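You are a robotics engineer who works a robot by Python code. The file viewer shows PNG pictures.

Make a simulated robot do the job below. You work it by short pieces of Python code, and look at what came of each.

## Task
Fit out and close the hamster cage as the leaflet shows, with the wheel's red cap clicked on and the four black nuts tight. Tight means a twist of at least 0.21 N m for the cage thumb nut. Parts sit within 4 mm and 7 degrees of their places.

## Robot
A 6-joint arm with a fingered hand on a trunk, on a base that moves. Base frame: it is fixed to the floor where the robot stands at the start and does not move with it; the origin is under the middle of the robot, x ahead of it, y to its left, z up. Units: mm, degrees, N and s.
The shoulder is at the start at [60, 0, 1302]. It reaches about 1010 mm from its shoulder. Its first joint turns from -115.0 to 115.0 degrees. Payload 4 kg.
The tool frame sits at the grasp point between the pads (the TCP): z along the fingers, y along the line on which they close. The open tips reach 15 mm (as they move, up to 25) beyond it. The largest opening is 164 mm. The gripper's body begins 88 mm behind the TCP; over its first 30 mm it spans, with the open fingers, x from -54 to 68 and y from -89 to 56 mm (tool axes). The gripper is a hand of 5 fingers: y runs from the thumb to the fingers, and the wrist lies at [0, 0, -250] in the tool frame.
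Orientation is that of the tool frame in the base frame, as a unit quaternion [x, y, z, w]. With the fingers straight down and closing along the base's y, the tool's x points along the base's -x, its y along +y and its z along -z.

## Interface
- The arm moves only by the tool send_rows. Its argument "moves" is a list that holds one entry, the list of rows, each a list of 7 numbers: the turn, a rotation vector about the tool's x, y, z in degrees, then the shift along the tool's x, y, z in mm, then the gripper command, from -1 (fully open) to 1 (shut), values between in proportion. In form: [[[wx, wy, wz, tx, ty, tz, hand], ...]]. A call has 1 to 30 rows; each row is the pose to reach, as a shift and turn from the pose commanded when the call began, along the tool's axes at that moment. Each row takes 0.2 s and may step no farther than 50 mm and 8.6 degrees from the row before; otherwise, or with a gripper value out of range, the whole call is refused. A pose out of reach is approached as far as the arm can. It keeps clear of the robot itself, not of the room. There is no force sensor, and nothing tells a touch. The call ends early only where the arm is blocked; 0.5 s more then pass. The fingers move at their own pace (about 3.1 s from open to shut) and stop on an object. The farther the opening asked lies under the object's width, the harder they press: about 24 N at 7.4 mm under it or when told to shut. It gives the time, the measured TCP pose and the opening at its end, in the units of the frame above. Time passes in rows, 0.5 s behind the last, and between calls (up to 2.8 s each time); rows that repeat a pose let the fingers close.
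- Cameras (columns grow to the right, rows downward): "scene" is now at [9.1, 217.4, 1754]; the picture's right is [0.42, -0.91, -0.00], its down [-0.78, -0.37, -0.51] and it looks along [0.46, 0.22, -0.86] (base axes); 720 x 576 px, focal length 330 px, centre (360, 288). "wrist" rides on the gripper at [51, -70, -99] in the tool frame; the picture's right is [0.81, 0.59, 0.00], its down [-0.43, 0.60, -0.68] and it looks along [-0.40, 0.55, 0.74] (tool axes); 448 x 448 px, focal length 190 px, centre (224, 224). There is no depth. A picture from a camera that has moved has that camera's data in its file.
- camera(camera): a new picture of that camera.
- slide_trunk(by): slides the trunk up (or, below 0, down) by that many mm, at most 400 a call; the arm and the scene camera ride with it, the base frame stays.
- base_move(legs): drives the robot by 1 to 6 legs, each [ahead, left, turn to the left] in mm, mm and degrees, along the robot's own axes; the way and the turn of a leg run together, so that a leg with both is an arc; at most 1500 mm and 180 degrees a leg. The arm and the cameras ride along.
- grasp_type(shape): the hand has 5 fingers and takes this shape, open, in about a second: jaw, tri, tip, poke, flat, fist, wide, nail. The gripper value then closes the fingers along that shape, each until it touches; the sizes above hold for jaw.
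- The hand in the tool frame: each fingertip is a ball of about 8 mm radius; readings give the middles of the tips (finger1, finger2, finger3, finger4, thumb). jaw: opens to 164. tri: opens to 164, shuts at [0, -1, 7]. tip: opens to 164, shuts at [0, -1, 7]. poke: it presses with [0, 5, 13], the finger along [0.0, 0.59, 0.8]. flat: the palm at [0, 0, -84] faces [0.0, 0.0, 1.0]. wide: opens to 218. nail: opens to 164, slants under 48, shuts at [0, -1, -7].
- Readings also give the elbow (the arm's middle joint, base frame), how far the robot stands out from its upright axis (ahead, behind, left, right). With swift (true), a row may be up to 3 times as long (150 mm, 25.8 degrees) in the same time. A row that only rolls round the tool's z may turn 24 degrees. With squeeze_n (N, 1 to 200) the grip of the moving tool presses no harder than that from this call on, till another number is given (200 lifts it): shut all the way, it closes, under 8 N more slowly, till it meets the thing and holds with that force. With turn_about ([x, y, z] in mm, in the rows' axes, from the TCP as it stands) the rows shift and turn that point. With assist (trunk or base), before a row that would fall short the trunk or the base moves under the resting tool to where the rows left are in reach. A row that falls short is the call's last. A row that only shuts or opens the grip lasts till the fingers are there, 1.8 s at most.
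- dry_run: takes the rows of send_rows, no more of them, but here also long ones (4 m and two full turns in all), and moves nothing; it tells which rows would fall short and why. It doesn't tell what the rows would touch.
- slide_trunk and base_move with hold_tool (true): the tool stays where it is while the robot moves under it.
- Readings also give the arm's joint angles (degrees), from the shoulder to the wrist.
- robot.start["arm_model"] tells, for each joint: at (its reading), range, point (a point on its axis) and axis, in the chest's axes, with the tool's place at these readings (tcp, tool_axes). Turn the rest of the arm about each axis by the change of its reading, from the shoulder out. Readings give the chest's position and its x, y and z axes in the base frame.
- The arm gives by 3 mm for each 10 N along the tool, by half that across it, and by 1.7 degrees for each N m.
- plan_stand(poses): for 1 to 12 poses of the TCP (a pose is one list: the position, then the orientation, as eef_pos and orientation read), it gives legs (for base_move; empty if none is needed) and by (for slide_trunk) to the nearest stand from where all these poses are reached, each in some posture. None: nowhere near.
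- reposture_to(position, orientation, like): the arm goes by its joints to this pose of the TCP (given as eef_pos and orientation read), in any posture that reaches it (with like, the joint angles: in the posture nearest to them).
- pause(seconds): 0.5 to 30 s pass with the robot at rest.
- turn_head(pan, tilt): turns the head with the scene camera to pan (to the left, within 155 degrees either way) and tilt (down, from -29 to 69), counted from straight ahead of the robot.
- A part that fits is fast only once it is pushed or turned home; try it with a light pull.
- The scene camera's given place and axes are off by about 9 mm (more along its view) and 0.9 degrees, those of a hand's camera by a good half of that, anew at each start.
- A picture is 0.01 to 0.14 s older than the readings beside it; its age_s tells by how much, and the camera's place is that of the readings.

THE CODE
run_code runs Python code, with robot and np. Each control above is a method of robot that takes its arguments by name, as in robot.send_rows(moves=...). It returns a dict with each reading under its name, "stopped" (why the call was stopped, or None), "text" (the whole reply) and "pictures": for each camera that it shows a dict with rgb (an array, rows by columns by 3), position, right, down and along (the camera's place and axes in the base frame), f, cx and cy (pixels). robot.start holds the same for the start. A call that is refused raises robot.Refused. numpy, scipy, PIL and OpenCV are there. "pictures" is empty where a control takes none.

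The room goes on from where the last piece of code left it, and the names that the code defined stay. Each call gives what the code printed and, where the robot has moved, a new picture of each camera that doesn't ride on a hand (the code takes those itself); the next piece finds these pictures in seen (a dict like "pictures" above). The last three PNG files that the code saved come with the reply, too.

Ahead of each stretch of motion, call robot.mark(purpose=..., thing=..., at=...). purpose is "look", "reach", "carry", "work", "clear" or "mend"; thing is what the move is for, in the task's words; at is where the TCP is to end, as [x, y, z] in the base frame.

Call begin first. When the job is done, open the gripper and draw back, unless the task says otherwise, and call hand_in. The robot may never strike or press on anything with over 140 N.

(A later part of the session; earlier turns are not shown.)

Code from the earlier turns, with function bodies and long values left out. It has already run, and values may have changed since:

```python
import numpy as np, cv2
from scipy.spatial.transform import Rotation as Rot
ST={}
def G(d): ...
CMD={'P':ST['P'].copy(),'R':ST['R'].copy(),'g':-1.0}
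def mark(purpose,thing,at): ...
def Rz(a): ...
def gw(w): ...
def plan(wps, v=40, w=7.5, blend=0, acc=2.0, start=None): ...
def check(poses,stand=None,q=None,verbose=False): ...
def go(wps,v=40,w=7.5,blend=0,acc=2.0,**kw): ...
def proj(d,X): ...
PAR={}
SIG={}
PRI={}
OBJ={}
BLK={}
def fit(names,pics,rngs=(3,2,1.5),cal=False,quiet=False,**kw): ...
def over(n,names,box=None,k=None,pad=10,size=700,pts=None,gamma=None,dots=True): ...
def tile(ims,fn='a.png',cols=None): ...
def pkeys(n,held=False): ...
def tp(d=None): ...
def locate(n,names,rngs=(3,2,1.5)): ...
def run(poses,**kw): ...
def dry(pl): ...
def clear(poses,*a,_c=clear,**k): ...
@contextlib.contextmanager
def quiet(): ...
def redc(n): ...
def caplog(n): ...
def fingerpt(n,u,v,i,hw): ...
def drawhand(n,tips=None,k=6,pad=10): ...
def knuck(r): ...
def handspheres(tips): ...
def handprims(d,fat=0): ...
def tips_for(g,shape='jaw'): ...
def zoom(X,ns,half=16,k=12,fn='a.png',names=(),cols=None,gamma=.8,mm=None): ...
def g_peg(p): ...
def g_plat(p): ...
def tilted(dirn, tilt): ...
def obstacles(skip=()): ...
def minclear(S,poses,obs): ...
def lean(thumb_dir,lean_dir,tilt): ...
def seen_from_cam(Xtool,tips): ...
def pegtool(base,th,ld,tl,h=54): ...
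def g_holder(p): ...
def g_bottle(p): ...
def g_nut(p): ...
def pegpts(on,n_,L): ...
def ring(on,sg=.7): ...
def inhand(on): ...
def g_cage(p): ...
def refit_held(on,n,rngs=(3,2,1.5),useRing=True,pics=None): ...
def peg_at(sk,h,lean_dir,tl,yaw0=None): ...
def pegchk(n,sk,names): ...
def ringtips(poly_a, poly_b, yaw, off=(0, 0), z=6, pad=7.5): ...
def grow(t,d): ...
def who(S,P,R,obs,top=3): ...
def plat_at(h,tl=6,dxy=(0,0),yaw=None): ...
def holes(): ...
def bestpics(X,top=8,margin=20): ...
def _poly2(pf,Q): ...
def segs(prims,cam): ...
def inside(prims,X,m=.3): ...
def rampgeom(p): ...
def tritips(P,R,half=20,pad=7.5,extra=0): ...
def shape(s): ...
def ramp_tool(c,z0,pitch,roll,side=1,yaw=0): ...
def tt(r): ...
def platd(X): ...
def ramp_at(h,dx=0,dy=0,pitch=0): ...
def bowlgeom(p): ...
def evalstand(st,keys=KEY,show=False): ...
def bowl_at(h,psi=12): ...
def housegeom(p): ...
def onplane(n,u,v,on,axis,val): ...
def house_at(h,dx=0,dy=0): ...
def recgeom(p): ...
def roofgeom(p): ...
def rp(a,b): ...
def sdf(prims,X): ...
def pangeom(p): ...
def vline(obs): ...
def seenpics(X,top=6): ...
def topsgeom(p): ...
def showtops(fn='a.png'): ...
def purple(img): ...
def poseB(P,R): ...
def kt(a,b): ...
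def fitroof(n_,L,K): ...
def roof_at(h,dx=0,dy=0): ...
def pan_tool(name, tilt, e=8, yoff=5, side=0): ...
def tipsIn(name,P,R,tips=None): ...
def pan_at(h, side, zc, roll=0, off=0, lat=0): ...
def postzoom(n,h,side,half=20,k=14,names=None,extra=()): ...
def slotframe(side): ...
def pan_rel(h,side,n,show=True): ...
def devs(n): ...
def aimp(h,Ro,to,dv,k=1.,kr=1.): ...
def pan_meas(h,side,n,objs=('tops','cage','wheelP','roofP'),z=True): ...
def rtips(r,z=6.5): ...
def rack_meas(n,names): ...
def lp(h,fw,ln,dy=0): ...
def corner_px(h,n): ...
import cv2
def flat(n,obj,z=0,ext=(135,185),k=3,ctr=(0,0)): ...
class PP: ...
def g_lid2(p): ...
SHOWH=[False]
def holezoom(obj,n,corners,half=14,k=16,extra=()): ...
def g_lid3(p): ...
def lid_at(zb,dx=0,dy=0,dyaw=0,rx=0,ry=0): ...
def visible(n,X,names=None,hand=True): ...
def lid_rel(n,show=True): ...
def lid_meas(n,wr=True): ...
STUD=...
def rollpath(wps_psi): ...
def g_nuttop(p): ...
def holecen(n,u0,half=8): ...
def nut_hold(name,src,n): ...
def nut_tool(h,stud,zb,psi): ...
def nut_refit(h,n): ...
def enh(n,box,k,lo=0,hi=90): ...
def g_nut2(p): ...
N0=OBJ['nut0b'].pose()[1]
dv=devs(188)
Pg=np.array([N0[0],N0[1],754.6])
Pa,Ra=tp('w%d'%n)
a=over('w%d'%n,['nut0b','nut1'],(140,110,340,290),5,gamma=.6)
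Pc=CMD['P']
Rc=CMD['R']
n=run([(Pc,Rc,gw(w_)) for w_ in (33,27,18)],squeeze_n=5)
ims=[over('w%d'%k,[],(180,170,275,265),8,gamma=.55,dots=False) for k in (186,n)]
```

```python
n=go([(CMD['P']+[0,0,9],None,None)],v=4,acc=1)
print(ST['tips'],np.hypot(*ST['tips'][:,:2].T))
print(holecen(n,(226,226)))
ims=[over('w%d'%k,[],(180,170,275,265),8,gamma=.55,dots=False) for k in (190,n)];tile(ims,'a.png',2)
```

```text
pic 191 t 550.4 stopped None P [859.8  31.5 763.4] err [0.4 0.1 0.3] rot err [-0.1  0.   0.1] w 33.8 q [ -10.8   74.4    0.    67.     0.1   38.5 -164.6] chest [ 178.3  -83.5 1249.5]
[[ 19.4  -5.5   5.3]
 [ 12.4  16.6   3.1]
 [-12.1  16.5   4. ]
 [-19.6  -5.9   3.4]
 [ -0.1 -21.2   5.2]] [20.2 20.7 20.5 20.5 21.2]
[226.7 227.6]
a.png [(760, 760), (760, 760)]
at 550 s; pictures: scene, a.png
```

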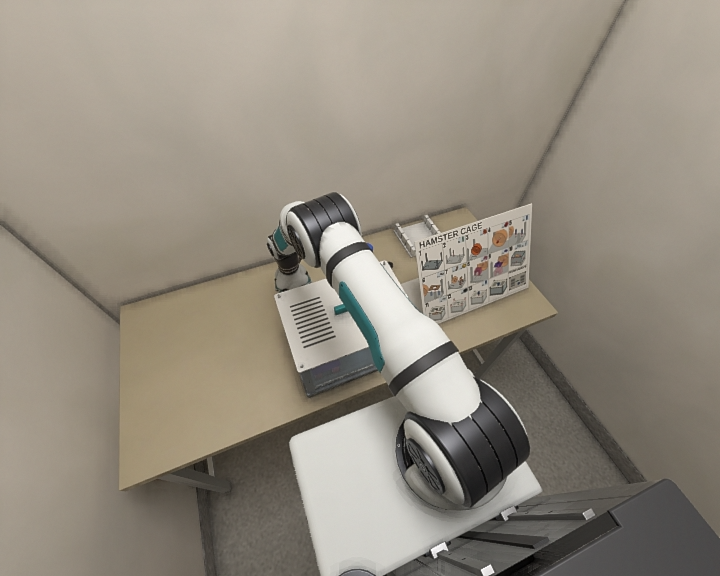

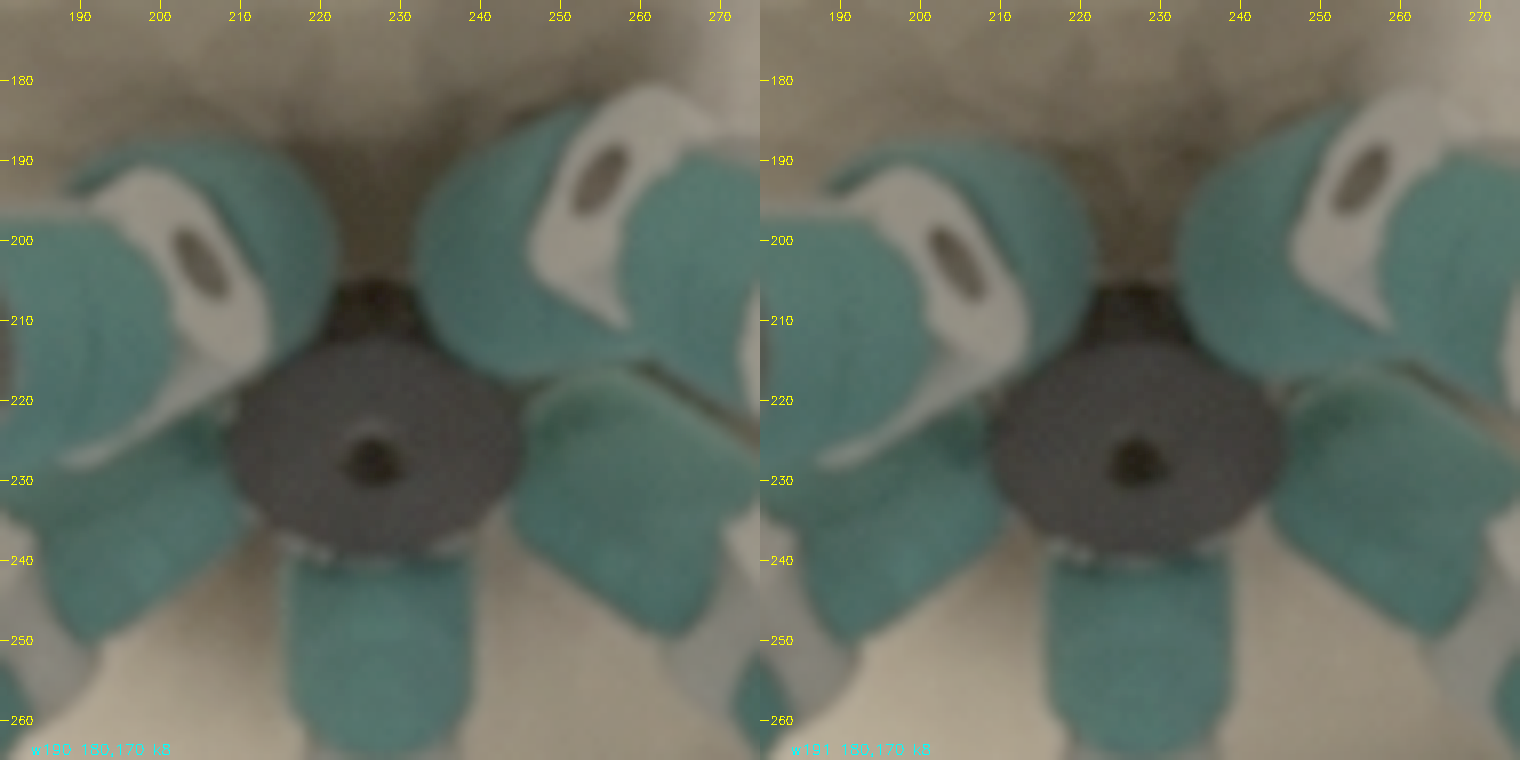

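```python
n=go([(CMD['P']+[0,0,22],None,None)],v=4,acc=1)
print(ST['tips'],np.hypot(*ST['tips'][:,:2].T))
print(holecen(n,(226,226)))
ims=[over('w%d'%k,[],(180,170,275,265),8,gamma=.55,dots=False) for k in (191,n)];tile(ims,'a.png',2)
```

```text
pic 192 t 552.3 stopped None P [858.8  31.5 783.5] err [-0.6  0.  -1.6] rot err [-0.1  0.2  0.2] w 34.2 q [ -10.8   71.4    0.    69.3    0.1   39.2 -164.6] chest [ 178.3  -83.5 1249.5]
[[ 19.8  -5.6   4.4]
 [ 12.4  16.6   3.1]
 [-11.8  15.7   4. ]
 [-20.1  -6.9   4.4]
 [ -0.1 -21.2   5.2]] [20.6 20.7 19.6 21.3 21.2]
[226.4 228.1]
a.png [(760, 760), (760, 760)]
at 552 s; pictures: scene, a.png
```

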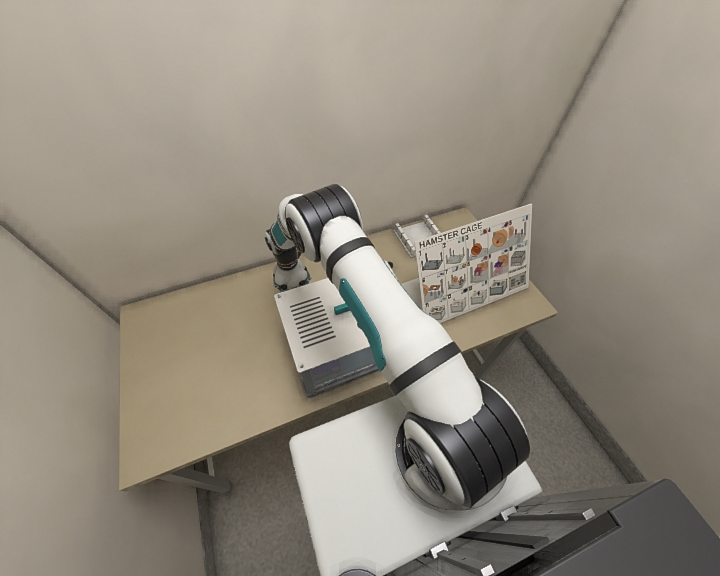

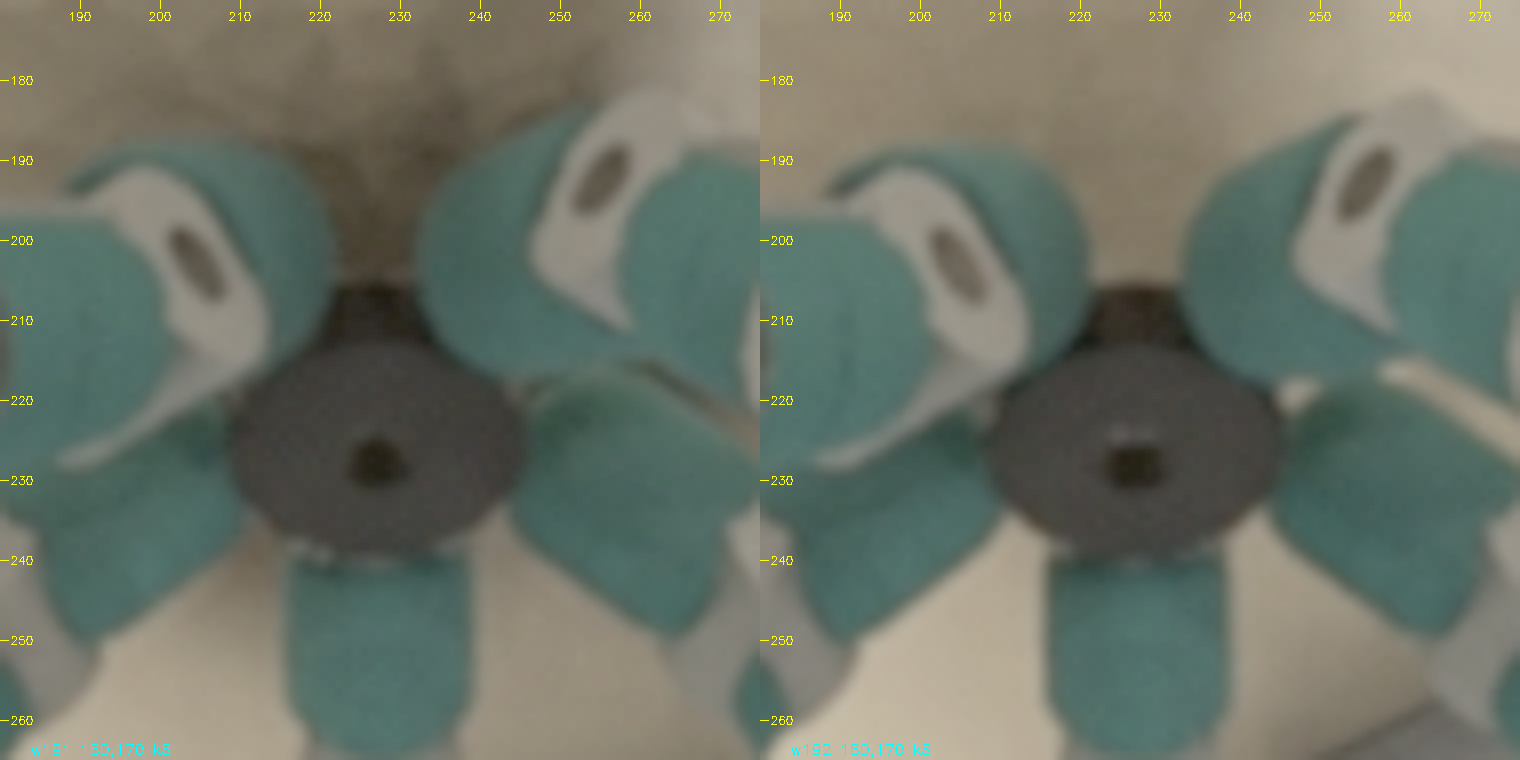

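```python
OBJ['nut0b'].pics=[187,189]
o=OBJ['hn0'];o.pics=[190,999]
for k,v in zip('xyz',(0,-.4,14.6)): PAR['hn0.'+k]=PRI['hn0.'+k]=v
SIG['hn0.z']=.6;SIG['hn0.x']=SIG['hn0.y']=.5
def tipcen(t=None):
    t=ST['tips'] if t is None else t;A=np.c_[2*t[:,:2],np.ones(5)];c=np.linalg.lstsq(A,(t[:,:2]**2).sum(1),rcond=None)[0];return c[:2],np.sqrt(c[2]+c[0]**2+c[1]**2)
print([tipcen(G('w%d'%k)['tips']) for k in (190,191,192)])
nut_refit('hn0',192)
Ph,Rh=nut_tool('hn0','BL',955,180);print(Ph)
P0=CMD['P'].copy()
wps=[([850,36,900],None,None),([826,50,984],Rh,None),(Ph+[14,-5,18],None,None,.8),(Ph+[0.4,0,0.6],None,None,.35)]
pl=plan(wps,v=34,w=8,blend=.9,acc=2.5);check(pl)
m=clear(pl,'hn0',ST['tips'],('nut0b',))
if dry(pl) and m>5:
    mark('carry','first black nut',[STUD['BL'][0],STUD['BL'][1],952])
    n=run(pl)
    print(ST['tips'],tipcen())
    a=over('w%d'%n,['lidP','cage'],(0,0,448,400),2.2,gamma=.9);b=over('w%d'%n,[],(180,165,270,255),9,gamma=.6);tile([a,b],'a.png',2)
```

```text
[(array([0.4, 0.1]), np.float64(20.535487711071177)), (array([-0. , -0.2]), np.float64(20.607789082138574)), (array([ 0. , -0.6]), np.float64(20.68622752913929))]
hole px [226.4 228.1] in tool [np.float64(-0.2), np.float64(0.06), np.float64(14.32)]
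[746.1  82.6 969.3]
14 rows; max err 0.0 qmin [ -18.2   37.6   69.6   -0.    39.4 -166.5] qmax [ -10.6   71.   102.2    0.    47.3 -161.9] max step 4.383388247427305 end [ -18.2   37.9  102.2    0.    40.  -161.9]
clear: tops/f3 18.3@13, tops/f1 19.3@13, tops/th 19.4@13, tops/f4 19.5@13, tops/f2 19.9@13, lidP/f1 21.3@13, lidP/f3 21.7@13, tops/held 22.3@13, lidP/f2 22.6@13, lidP/th 22.6@13, lidP/f4 22.9@13
dry: ['every row is in reach']
pic 193 t 555.5 stopped None P [745.6  80.5 969.5] err [-0.9 -2.1 -0.4] rot err [-0.2 -0.1 -0.3] w 33.6 q [ -18.3   37.4    0.   102.7   -0.2   39.8 -161.6] chest [ 177.6  -84.1 1248.2]
[[ 18.7  -6.6   5. ]
 [ 12.5  17.    4.3]
 [-12.   16.7   5.1]
 [-18.6  -6.2   3.6]
 [ -0.1 -21.2   5.2]] (array([0.2, 0.1]), np.float64(20.471411150514065))
a.png [(985, 880), (810, 810)]
at 555 s; pictures: scene, a.png
```

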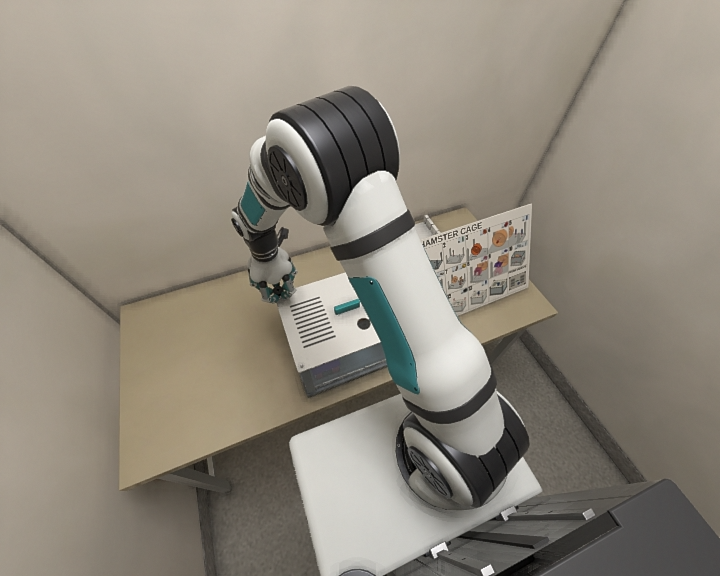

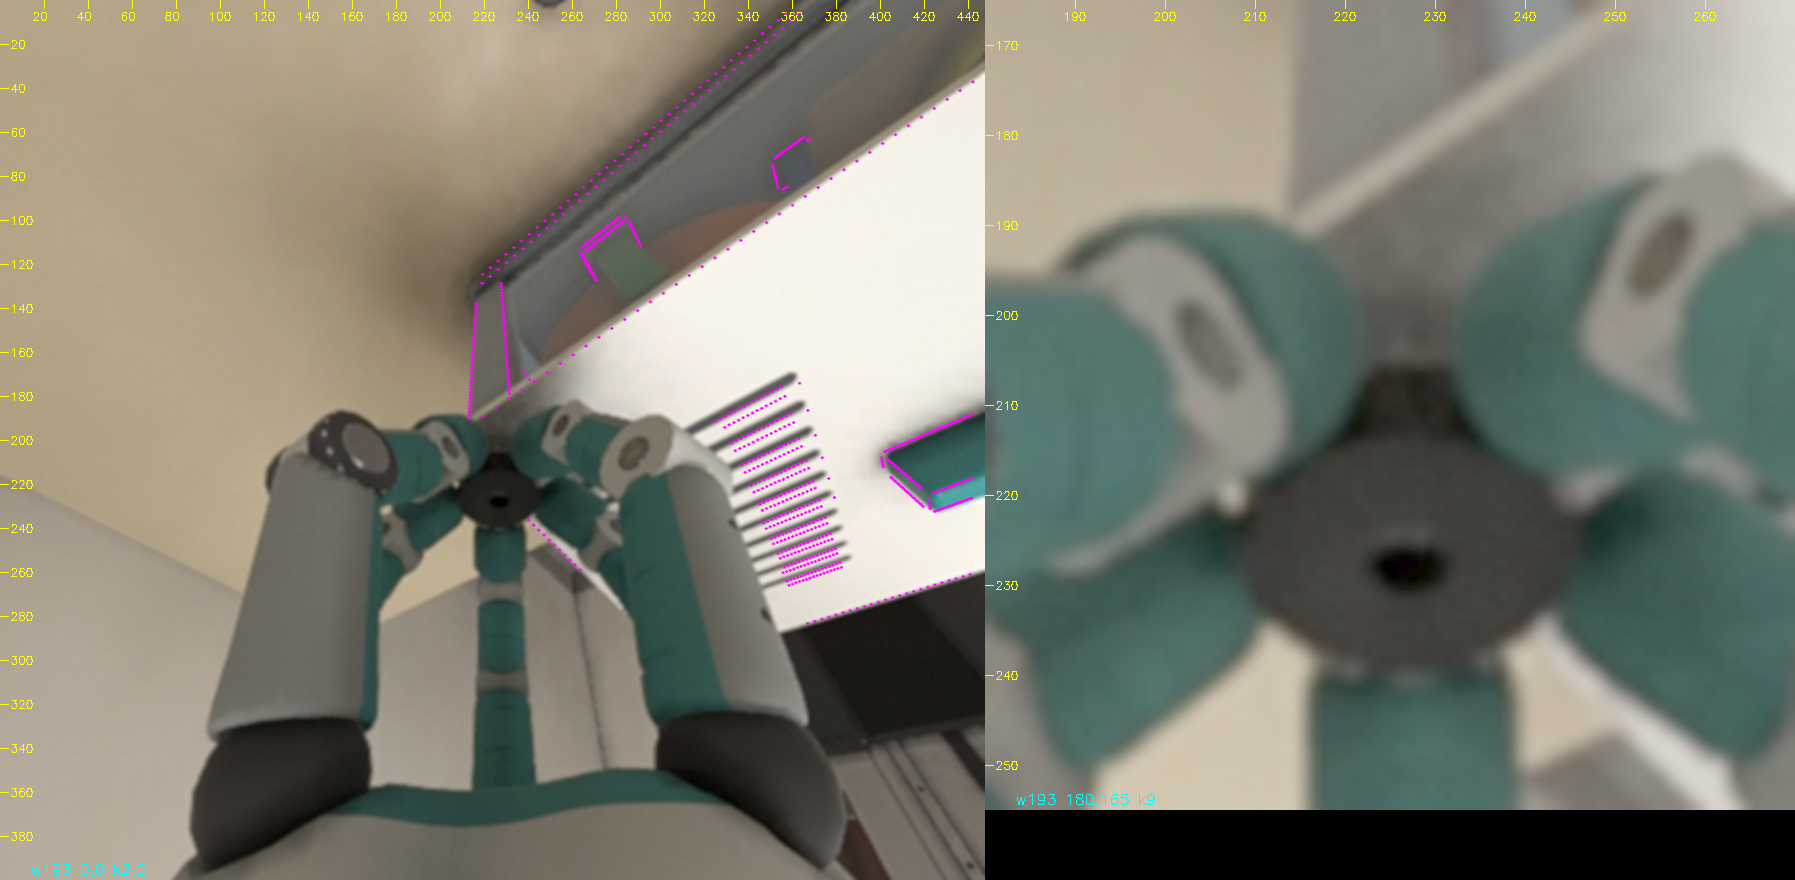

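```python
def g_lid4(p):
    o=[('sbox',(-p.a,-p.b,-p.t),(p.a,p.b,0))]+[('line',(s*p.a,-p.b+10,0),(s*p.a,p.b-10,0)) for s in(-1,1)]+[('line',(-p.a+10,s*p.b,0),(p.a-10,s*p.b,0)) for s in(-1,1)]
    for i in range(10):
        x=(i-4.5)*p.pitch+p.x0
        for s in(-1,1):
            y0,y1=sorted((s*p.y0,s*p.y1))
            o+=[('line',(x+e*p.sw,y0+4,p.sz),(x+e*p.sw,y1-4,p.sz)) for e in(-1,1)]+[('line',(x-.8,y,p.sz),(x+.8,y,p.sz)) for y in(y0,y1)]
    o+=[('sbox',(-p.hw,-p.hl,0),(p.hw,p.hl,p.hh)),('rect',-p.hw,-p.hl,p.hw,p.hl,p.hh),('rect',-p.hw,-p.hl,p.hw,p.hl,0.0)]+[('line',(sx*p.hw,sy*p.hl,2),(sx*p.hw,sy*p.hl,p.hh-2)) for sx in(-1,1) for sy in(-1,1)]
    o+=[('circ',(p.bx,p.by,0),(0,0,1),p.br)]
    if SHOWH[0]: o+=[('circ',(sx*p.hx,sy*p.hy,0),(0,0,1),p.hr) for sx in(-1,1) for sy in(-1,1)]
    return o
for nm in ('lid2','lidP','hlid'):
    OBJ[nm].geom=g_lid4;OBJ[nm].keys['x0']='lid2.x0'
    for key in [k for k in BLK if k[0]==nm]: BLK.pop(key)
PAR['lid2.x0']=PRI['lid2.x0']=1.8;SIG['lid2.x0']=2;PAR['lid2.sz']=PRI['lid2.sz']=.3
PAR['lid2.pitch']=14.0;PAR['lid2.y0']=54.7;PAR['lid2.y1']=139.2
for k in pkeys('w187')+pkeys('w193'): PAR[k]=0
SIG['lidP.rx']=SIG['lidP.ry']=.03;SIG['lidP.rz']=.15;SIG['lidP.x']=SIG['lidP.y']=.5;SIG['lidP.z']=.5
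print(OBJ['lid2'].pics,OBJ['lidP'].pics)
OBJ['lid2'].pics=[0,176]
pics=['w174','w175','w176','w183','w187','w193']
fit(['lid2','lidP','cage','tops'],pics,(2.5,2,1.5,1.2),pp=pics,frozen=['cage','tops'])
print([round(PAR[k],2) for k in pkeys('w193')],[round(PAR[k],2) for k in pkeys('w187')])
a=over('w193',['lidP','cage'],(190,20,448,300),4,gamma=.9);b=over('w175',['lid2'],(130,0,448,300),3.7,gamma=.9);tile([a,b],'b.png',2)
```

```text
[0, 176] [183, 999]
lid2 {'x': '835.73+-0.21', 'y': '299.58+-0.20', 'z': '744.91+-0.22', 'rz': '0.82+-0.03', 'a': '119.23+-0.13', 'b': '168.93+-0.18', 'pitch': '14.02+-0.02', 'sw': '2.54+-0.01', 'y0': '54.41+-0.12', 'y1': '138.85+-0.17', 'hw': '5.62+-0.06', 'hl': '34.49+-0.07', 'hh': '25.21+-0.10', 'bx': '-55.33+-0.14', 'by': '-25.04+-0.17', 'br': '17.82+-0.11', 'sz': '-0.22+-0.07', 'x0': '1.29+-0.04'}
lid2     {'w174': (647, 0.13), 'w175': (918, 0.14), 'w176': (880, 0.21)}
lidP {'x': '642.39+-0.23', 'y': '-75.30+-0.21', 'z': '936.86+-0.29', 'rx': '-0.01+-0.03', 'ry': '-0.00+-0.03', 'rz': '0.01+-0.05', 'a': '119.23+-0.13', 'b': '168.93+-0.18', 'pitch': '14.02+-0.02', 'sw': '2.54+-0.01', 'y0': '54.41+-0.12', 'y1': '138.85+-0.17', 'hw': '5.62+-0.06', 'hl': '34.49+-0.07', 'hh': '25.21+-0.10', 'bx': '-55.33+-0.14', 'by': '-25.04+-0.17', 'br': '17.82+-0.11', 'sz': '-0.22+-0.07', 'x0': '1.29+-0.04'}
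lidP     {'w183': (867, 0.22), 'w187': (361, 0.22), 'w193': (316, 0.21)}
cage     {'w174': (216, 0.22), 'w175': (72, 0.28), 'w176': (6, 0.32), 'w187': (94, 0.29), 'w193': (96, 0.31)}
tops     {'w174': (64, 0.28), 'w183': (4, 0.44)}
[np.float64(-0.09), np.float64(0.22), np.float64(-0.08), np.float64(0.05), np.float64(0.04), np.float64(0.01)] [np.float64(-0.33), np.float64(-0.4), np.float64(-0.2), np.float64(0.02), np.float64(0.01), np.float64(-0.01)]
b.png [(1032, 1120), (1176, 1110)]
at 555 s; pictures: none, as the robot has not moved
```

```python
def nut_rel(h,stud,n):
    X=OBJ[h].W([0,0,0],G('w%d'%n));print('nut bottom - stud top',X-STUD[stud],'z',round(X[2],1));return X-STUD[stud]
for k in 'xyz': PRI['lidP.'+k]=PAR['lidP.'+k]
nut_refit('hn0',193)
locate(193,['lidP','cage'],rngs=(2,1.5,1.2))
nut_rel('hn0','BL',193)
print(proj('w193',STUD['BL']),proj('w187',STUD['BL']),proj('w187',STUD['BL']-[0,0,11]))
a=over('w193',['lidP','cage'],(190,20,448,300),3.4,gamma=.9);b=over('w187',['tops'],(205,175,250,235),15,gamma=.6,pts=[STUD['BL'],STUD['BL']-[0,0,11]]);tile([a,b],'a.png',2)
```

```text
hole px [226.7 227.8] in tool [np.float64(0.07), np.float64(-0.02), np.float64(14.36)]
w193 dp [-0.1  0.2 -0.1  0.   0.   0. ] sd [0.1 0.1 0.1] {'lidP': (313, 0.22), 'cage': (98, 0.3)} tool [745.5  80.7 969.4]
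nut bottom - stud top [-0.5 -2.2  7.2] z 955.1
[223.8 210.9] [225.2 209.3] [225.  201.5]
a.png [(877, 952), (675, 900)]
at 555 s; pictures: a.png
```

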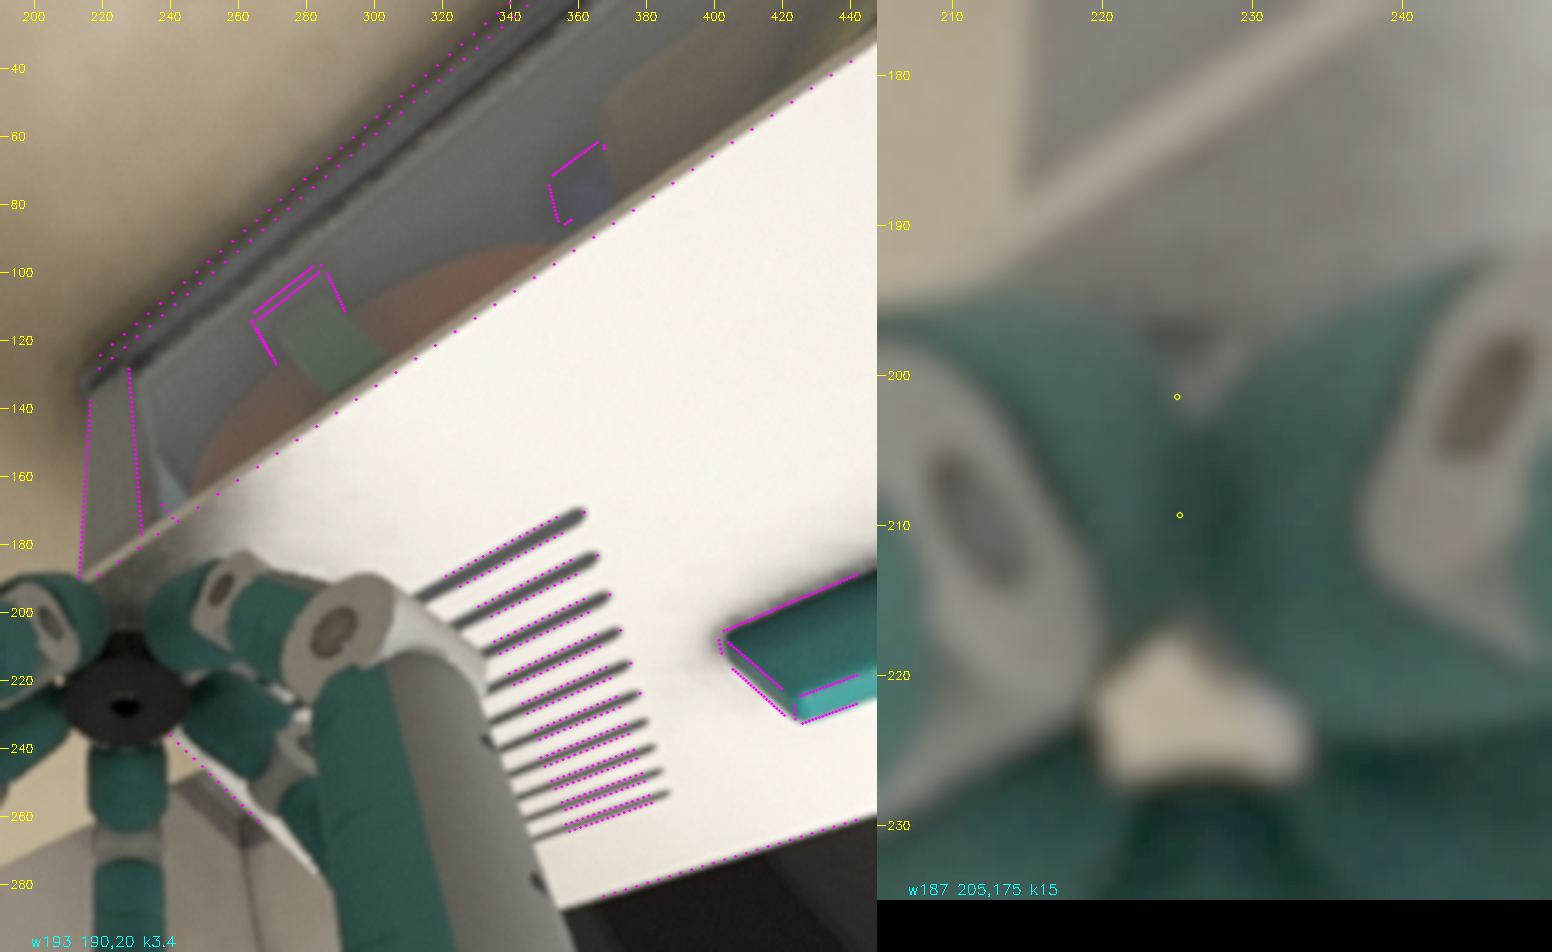

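```python
def nut_go(h,stud,n,zb,psi=None,v=4,k=1.,**kw):
    X=OBJ[h].W([0,0,0],G('w%d'%n));d=np.array([STUD[stud][0],STUD[stud][1],zb])-X;d[:2]*=k
    Pc=CMD['P']+d;print('shift',d)
    return go([(CMD['P']+[d[0],d[1],d[2]*.5],None,None),(Pc,None,None)],v=v,acc=1,**kw)
def nut_meas(h,stud,n,show=True):
    nut_refit(h,n);locate(n,['lidP','cage'],rngs=(2,1.5,1.2));print('tips',tipcen(),'z',ST['tips'][:,2].mean().round(1),'w',ST['w'])
    r=nut_rel(h,stud,n)
    if show: tile([over('w%d'%n,[],(185,170,270,255),10,gamma=.6,dots=False)],'a.png')
    return r
n=nut_go('hn0','BL',193,949.3)
r=nut_meas('hn0','BL',n)
```

```text
shift [ 0.5  2.2 -5.8]
pic 194 t 556.4 stopped None P [746.1  83.3 964.2] err [-0.9 -1.4  0. ] rot err [-0.1 -0.1 -0.1] w 32.6 q [ -18.5   38.1    0.   102.3   -0.2   39.5 -161.4] chest [ 177.7  -84.2 1248.2]
hole px [226.8 227.6] in tool [np.float64(0.18), np.float64(0.04), np.float64(14.54)]
w194 dp [-0.2  0.  -0.4  0.   0.  -0. ] sd [0.1 0.1 0.1] {'lidP': (335, 0.22), 'cage': (97, 0.34)} tool [746.   83.3 963.8]
tips (array([0.2, 0.1]), np.float64(20.490920538315)) z 4.9 w 32.6
nut bottom - stud top [-0.1  0.4  1.4] z 949.3
a.png [(850, 850)]
at 556 s; pictures: scene, a.png
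```

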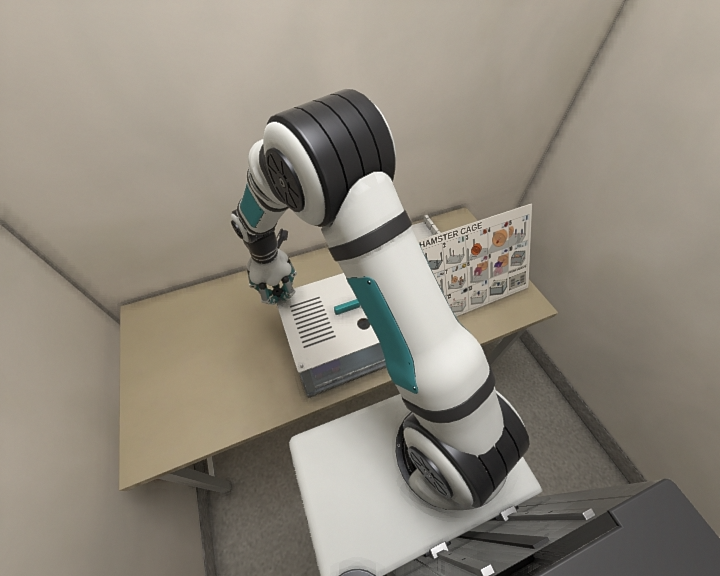

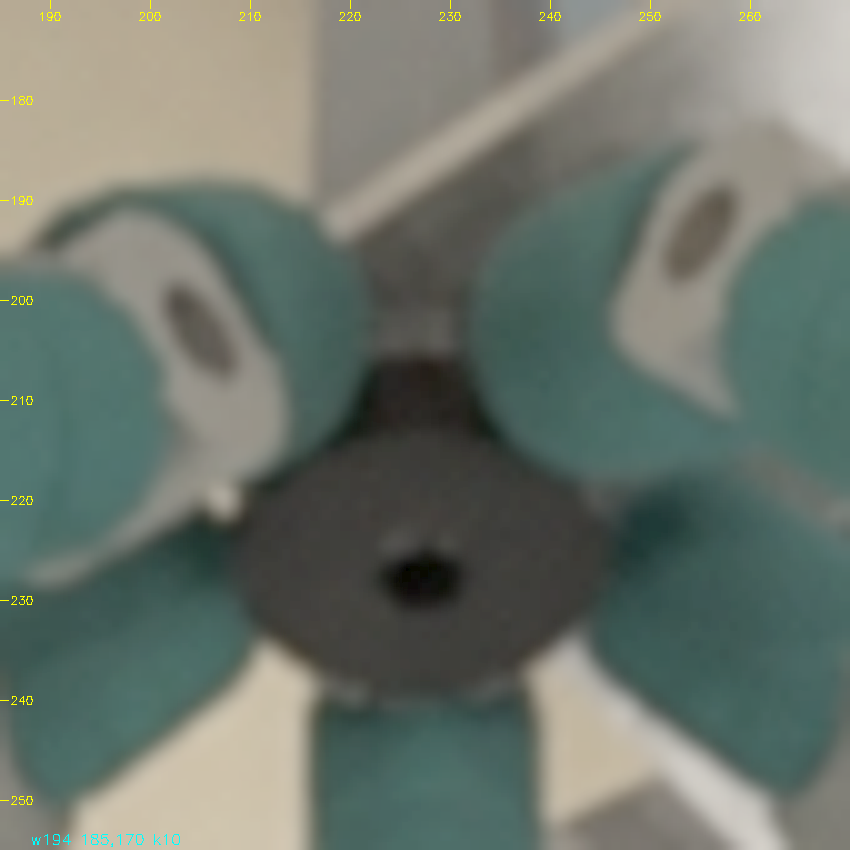

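```python
n=go([(CMD['P']+[0,-.2,-6],None,None)],v=2,acc=1)
SIG['hn0.z']=2.;SIG['hn0.x']=SIG['hn0.y']=.3
r=nut_meas('hn0','BL',n)
```

```text
pic 195 t 557.9 stopped None P [746.8  84.5 959.2] err [-0.3  0.   1. ] rot err [-0.3 -0.1 -0.2] w 32.7 q [ -18.7   38.8    0.   102.2   -0.2   39.  -161.2] chest [ 177.8  -84.3 1248.2]
hole px [226.6 227.5] in tool [np.float64(0.1), np.float64(-0.24), np.float64(14.43)]
w195 dp [-0.7 -0.5 -1.   0.   0.  -0. ] sd [0.1 0.1 0.1] {'lidP': (357, 0.22), 'cage': (97, 0.37)} tool [746.1  84.1 958.2]
tips (array([-0.1,  0. ]), np.float64(20.65806478968722)) z 5.1 w 32.7
nut bottom - stud top [ 0.2  1.1 -4.1] z 943.8
a.png [(850, 850)]
at 558 s; pictures: scene, a.png
```

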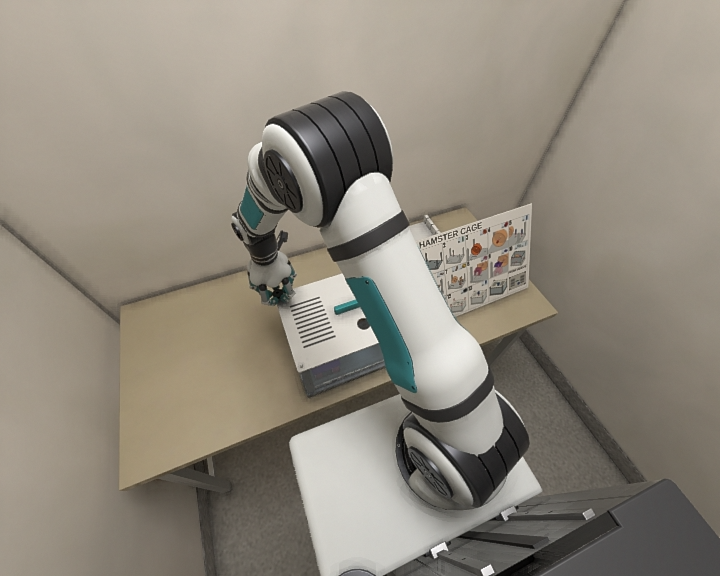

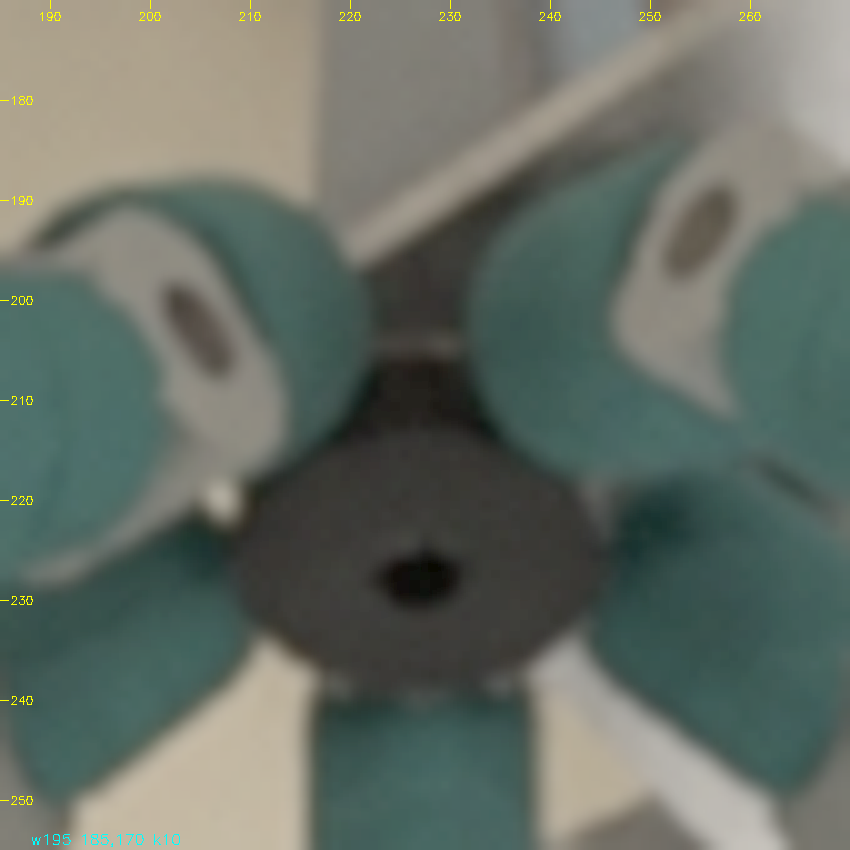

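```python
n=go([(CMD['P']+[0,-.8,-4],None,None)],v=2,acc=1)
r=nut_meas('hn0','BL',n)
```

```text
pic 196 t 558.9 stopped None P [746.2  83.1 956. ] err [-0.9 -0.6  1.8] rot err [-0.2  0.  -0.2] w 32.7 q [ -18.5   39.3    0.   102.    -0.1   38.7 -161.4] chest [ 177.3  -84.1 1248.2]
hole px [226.7 228. ] in tool [np.float64(0.14), np.float64(-0.18), np.float64(13.91)]
w196 dp [-0.   0.2 -0.9  0.  -0.  -0. ] sd [0.1 0.1 0.1] {'lidP': (356, 0.22), 'cage': (97, 0.36)} tool [746.1  83.4 955.1]
tips (array([0.3, 0.1]), np.float64(20.48553208556667)) z 5.2 w 32.7
nut bottom - stud top [ 0.2  0.4 -6.7] z 941.2
a.png [(850, 850)]
at 559 s; pictures: scene, a.png
```

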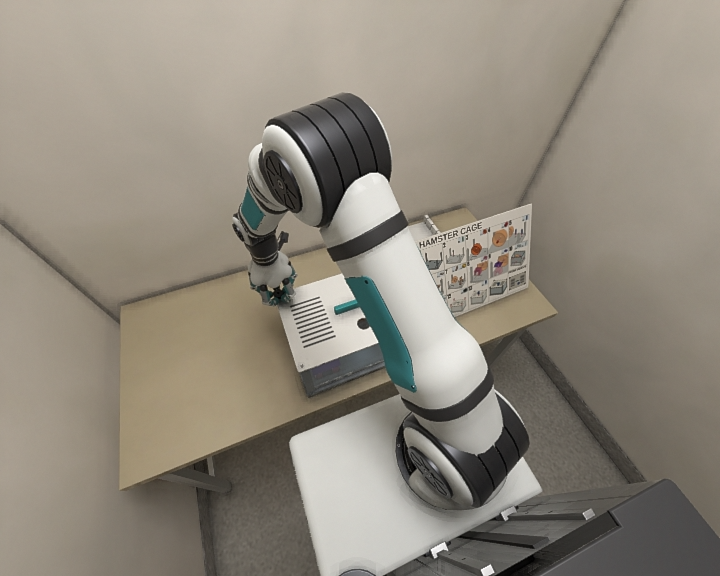

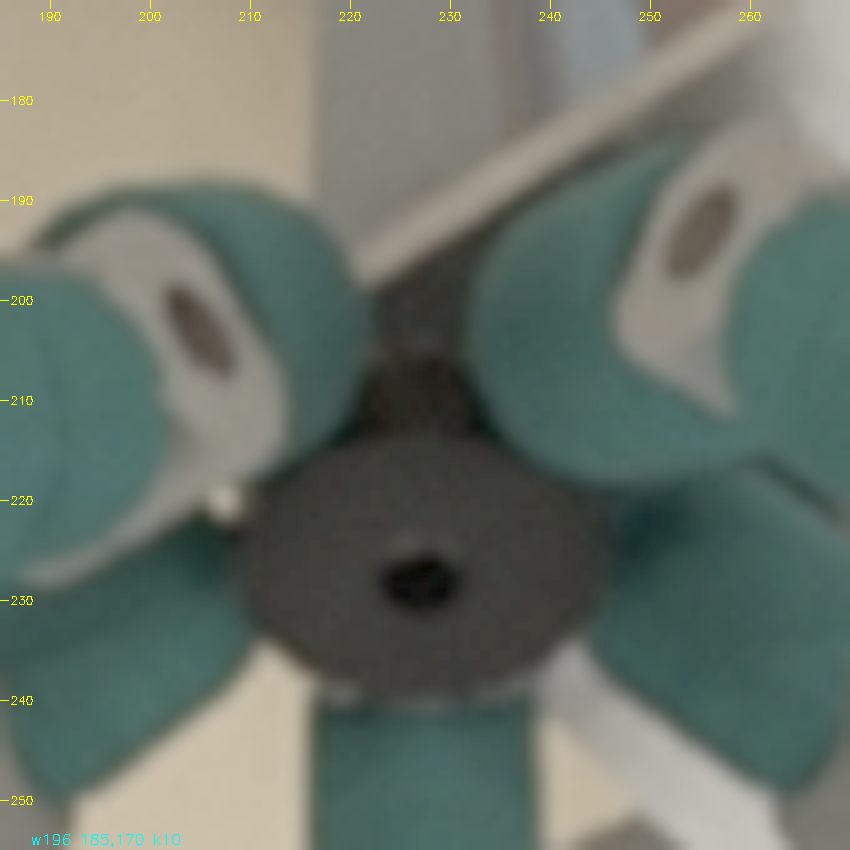

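```python
def screw(deg,dz,step=8.4,ramp=True,g=None):
    P0,R0,g0=CMD['P'].copy(),CMD['R'].copy(),CMD['g'] if g is None else g
    k=int(np.ceil(abs(deg)/step))+(1 if ramp else 0)
    wt=np.ones(k)
    if ramp and k>2: wt[0]=wt[-1]=.5
    s=np.cumsum(wt)/wt.sum()
    return [(P0+[0,0,dz*x],Rz(-deg*x)@R0,g0) for x in s]
def lag():
    t=ST['tips'];a=np.degrees(np.arctan2(t[:,1],t[:,0]))-np.array([-18,54,126,198,-90]);a=(a+180)%360-180;return a
def tstate(h,stud,n,show=False):
    nut_refit(h,n);locate(n,['lidP','cage'],rngs=(2,1.5,1.2))
    Pa,Ra=tp('w%d'%n);X=OBJ[h].W([0,0,0],G('w%d'%n))
    e=np.degrees(Rot.from_matrix(ST['R']@CMD['R'].T).as_rotvec());e2=np.degrees(Rot.from_matrix(Ra@CMD['R'].T).as_rotvec())
    print('nut z %.1f xy off'%X[2],(X-STUD[stud])[:2],'| tool z %.1f cmd %.1f'%(Pa[2],CMD['P'][2]),'| yaw err %.2f %.2f'%(e[2],e2[2]),'| lag',lag(),'mean %.1f'%lag().mean(),'| tips z %.1f r %.1f'%(ST['tips'][:,2].mean(),tipcen()[1]),'J7',ST['q'][6])
    if show: tile([over('w%d'%n,[],(165,150,290,275),7,gamma=.6,dots=False)],'a.png')
tstate('hn0','BL',196)
mark('work','first black nut',[STUD['BL'][0],STUD['BL'][1],951])
n=run(screw(110,-1.0),squeeze_n=8)
tstate('hn0','BL',n,True)
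```

```text
hole px [226.7 228. ] in tool [np.float64(0.14), np.float64(-0.18), np.float64(13.92)]
w196 dp [-0.3  0.6 -1.2  0.   0.  -0. ] sd [0.1 0.1 0.1] {'lidP': (356, 0.21), 'cage': (98, 0.43)} tool [745.9  83.7 954.8]
nut z 940.9 xy off [0.  0.8] | tool z 954.8 cmd 954.2 | yaw err -0.17 -0.20 | lag [-1.4  2.2 -0.3 -0.8 -0.3] mean -0.1 | tips z 5.2 r 20.5 J7 -161.4
pic 197 t 562.3 stopped None P [747.3  84.6 954.6] err [0.2 0.9 1.4] rot err [-0.3  0.1  0.2] w 32.6 q [-18.6  39.3   0.  102.   -0.4  38.6 -51.4] chest [ 177.7  -84.1 1248.2]
hole px [226.8 228.2] in tool [np.float64(0.25), np.float64(-0.11), np.float64(13.69)]
w197 dp [-0.6 -1.3  0.  -0.  -0.   0.1] sd [0.  0.1 0.1] {'lidP': (432, 0.39)} tool [746.8  83.3 954.6]
nut z 940.9 xy off [0.4 0.5] | tool z 954.6 cmd 953.2 | yaw err 0.15 0.21 | lag [ 2.4  0.3 -1.3  2.7  0.8] mean 1.0 | tips z 4.0 r 19.6 J7 -51.4
a.png [(875, 875)]
at 562 s; pictures: scene, a.png
```

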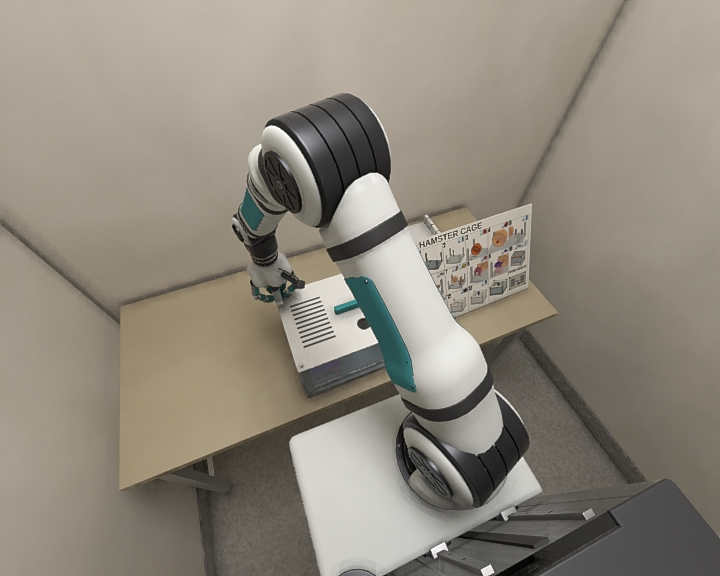

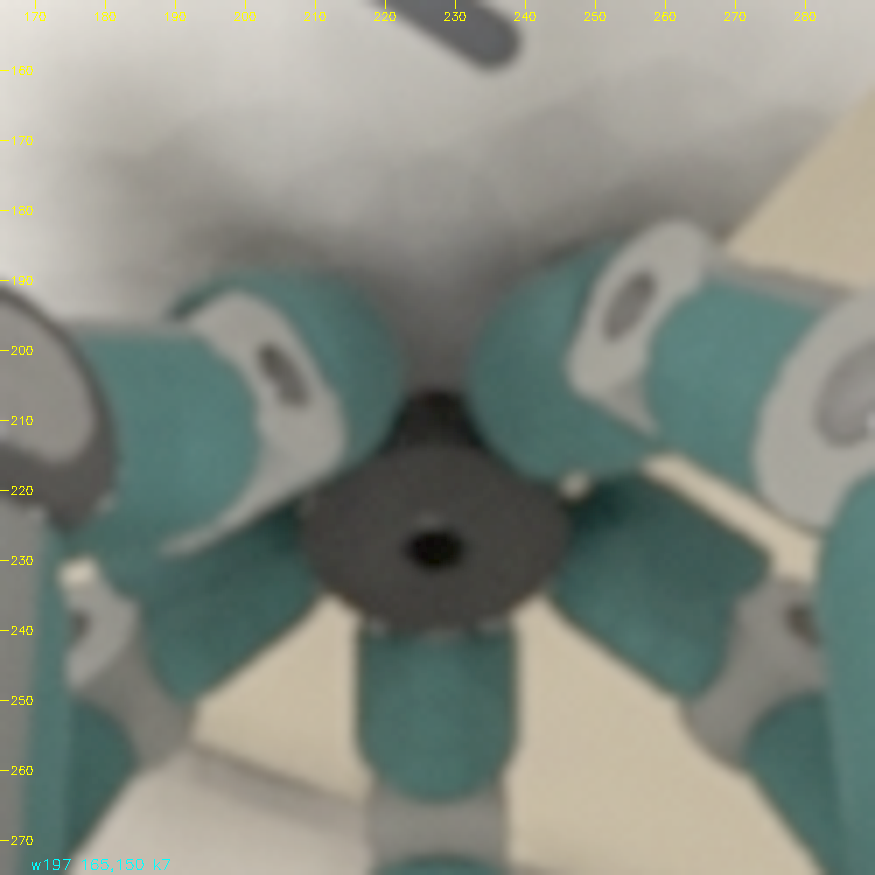

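```python
n=run(screw(110,-1.2))
tstate('hn0','BL',n,True)
```

```text
pic 198 t 565.8 stopped None P [747.1  83.2 953.7] err [ 0.1 -0.5  1.8] rot err [-0.2  0.1  0. ] w 32.7 q [-18.6  39.6   0.  101.7  -0.2  38.8  58.5] chest [ 176.6  -83.8 1249.6]
hole px [226.4 228.8] in tool [np.float64(0.01), np.float64(-0.25), np.float64(13.12)]
w198 dp [-0.9 -1.1 -0.4 -0.1 -0.   0. ] sd [0.1 0.1 0.1] {'lidP': (332, 0.07), 'cage': (129, 0.42)} tool [746.3  82.2 953.3]
nut z 940.2 xy off [-0.  -0.5] | tool z 953.3 cmd 952.0 | yaw err 0.05 0.08 | lag [ 2.4  0.3 -1.3  2.7  0.8] mean 1.0 | tips z 4.0 r 19.6 J7 58.5
a.png [(875, 875)]
at 566 s; pictures: scene, a.png
```

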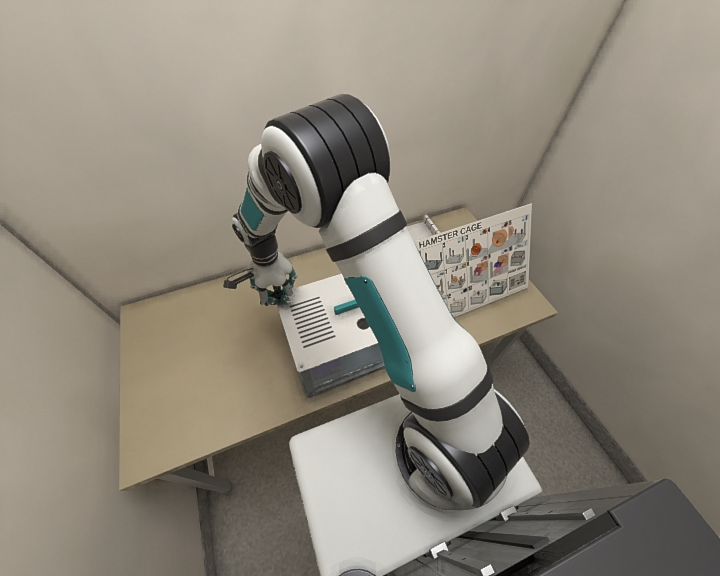

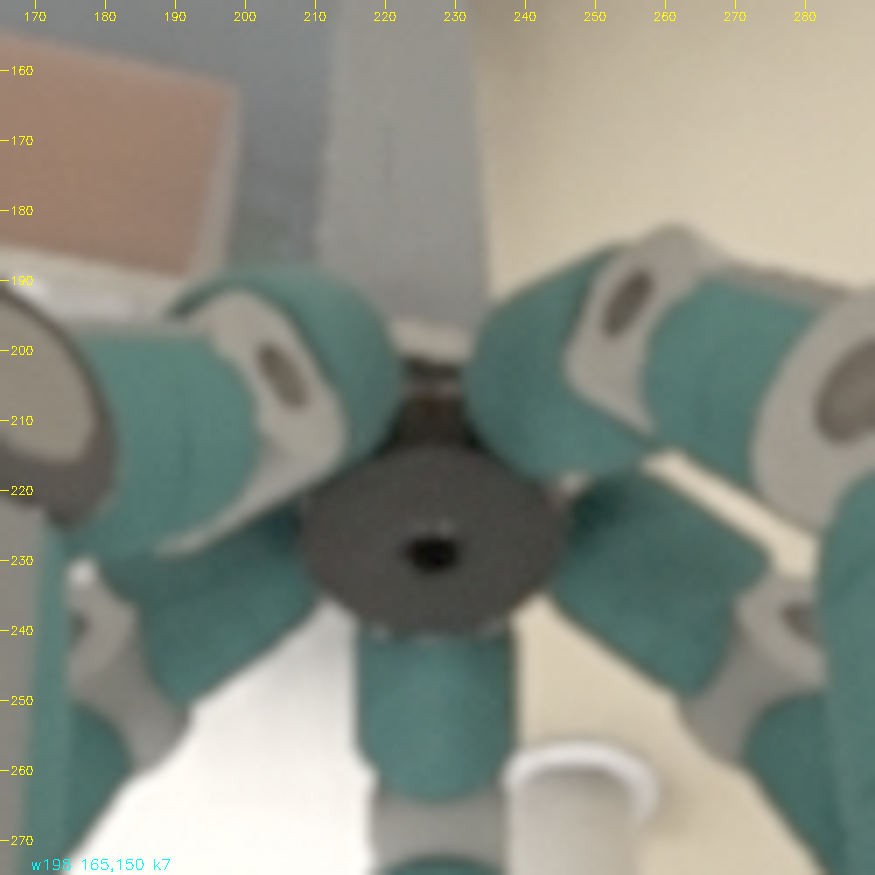

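```python
n=run(screw(108,-0.6))
tstate('hn0','BL',n,True)
```

```text
pic 199 t 569.0 stopped None P [746.9  82.5 953.7] err [-0.2 -1.2  2.3] rot err [-0.  -0.1 -0. ] w 33.0 q [-18.4  39.5   0.  102.    0.2  38.3 166.1] chest [ 176.3  -83.4 1249.6]
hole px [226.8 229.2] in tool [np.float64(0.18), np.float64(-0.11), np.float64(12.66)]
w199 dp [-0.1  0.1 -0.3 -0.1 -0.  -0. ] sd [0.2 0.2 0.2] {'lidP': (320, 0.16), 'cage': (102, 0.47)} tool [746.8  82.7 953.3]
nut z 940.7 xy off [ 0.9 -0.2] | tool z 953.3 cmd 951.4 | yaw err -0.04 -0.05 | lag [ 2.4  0.3 -1.3  2.7  0.8] mean 1.0 | tips z 4.0 r 19.6 J7 166.1
a.png [(875, 875)]
at 569 s; pictures: scene, a.png
```

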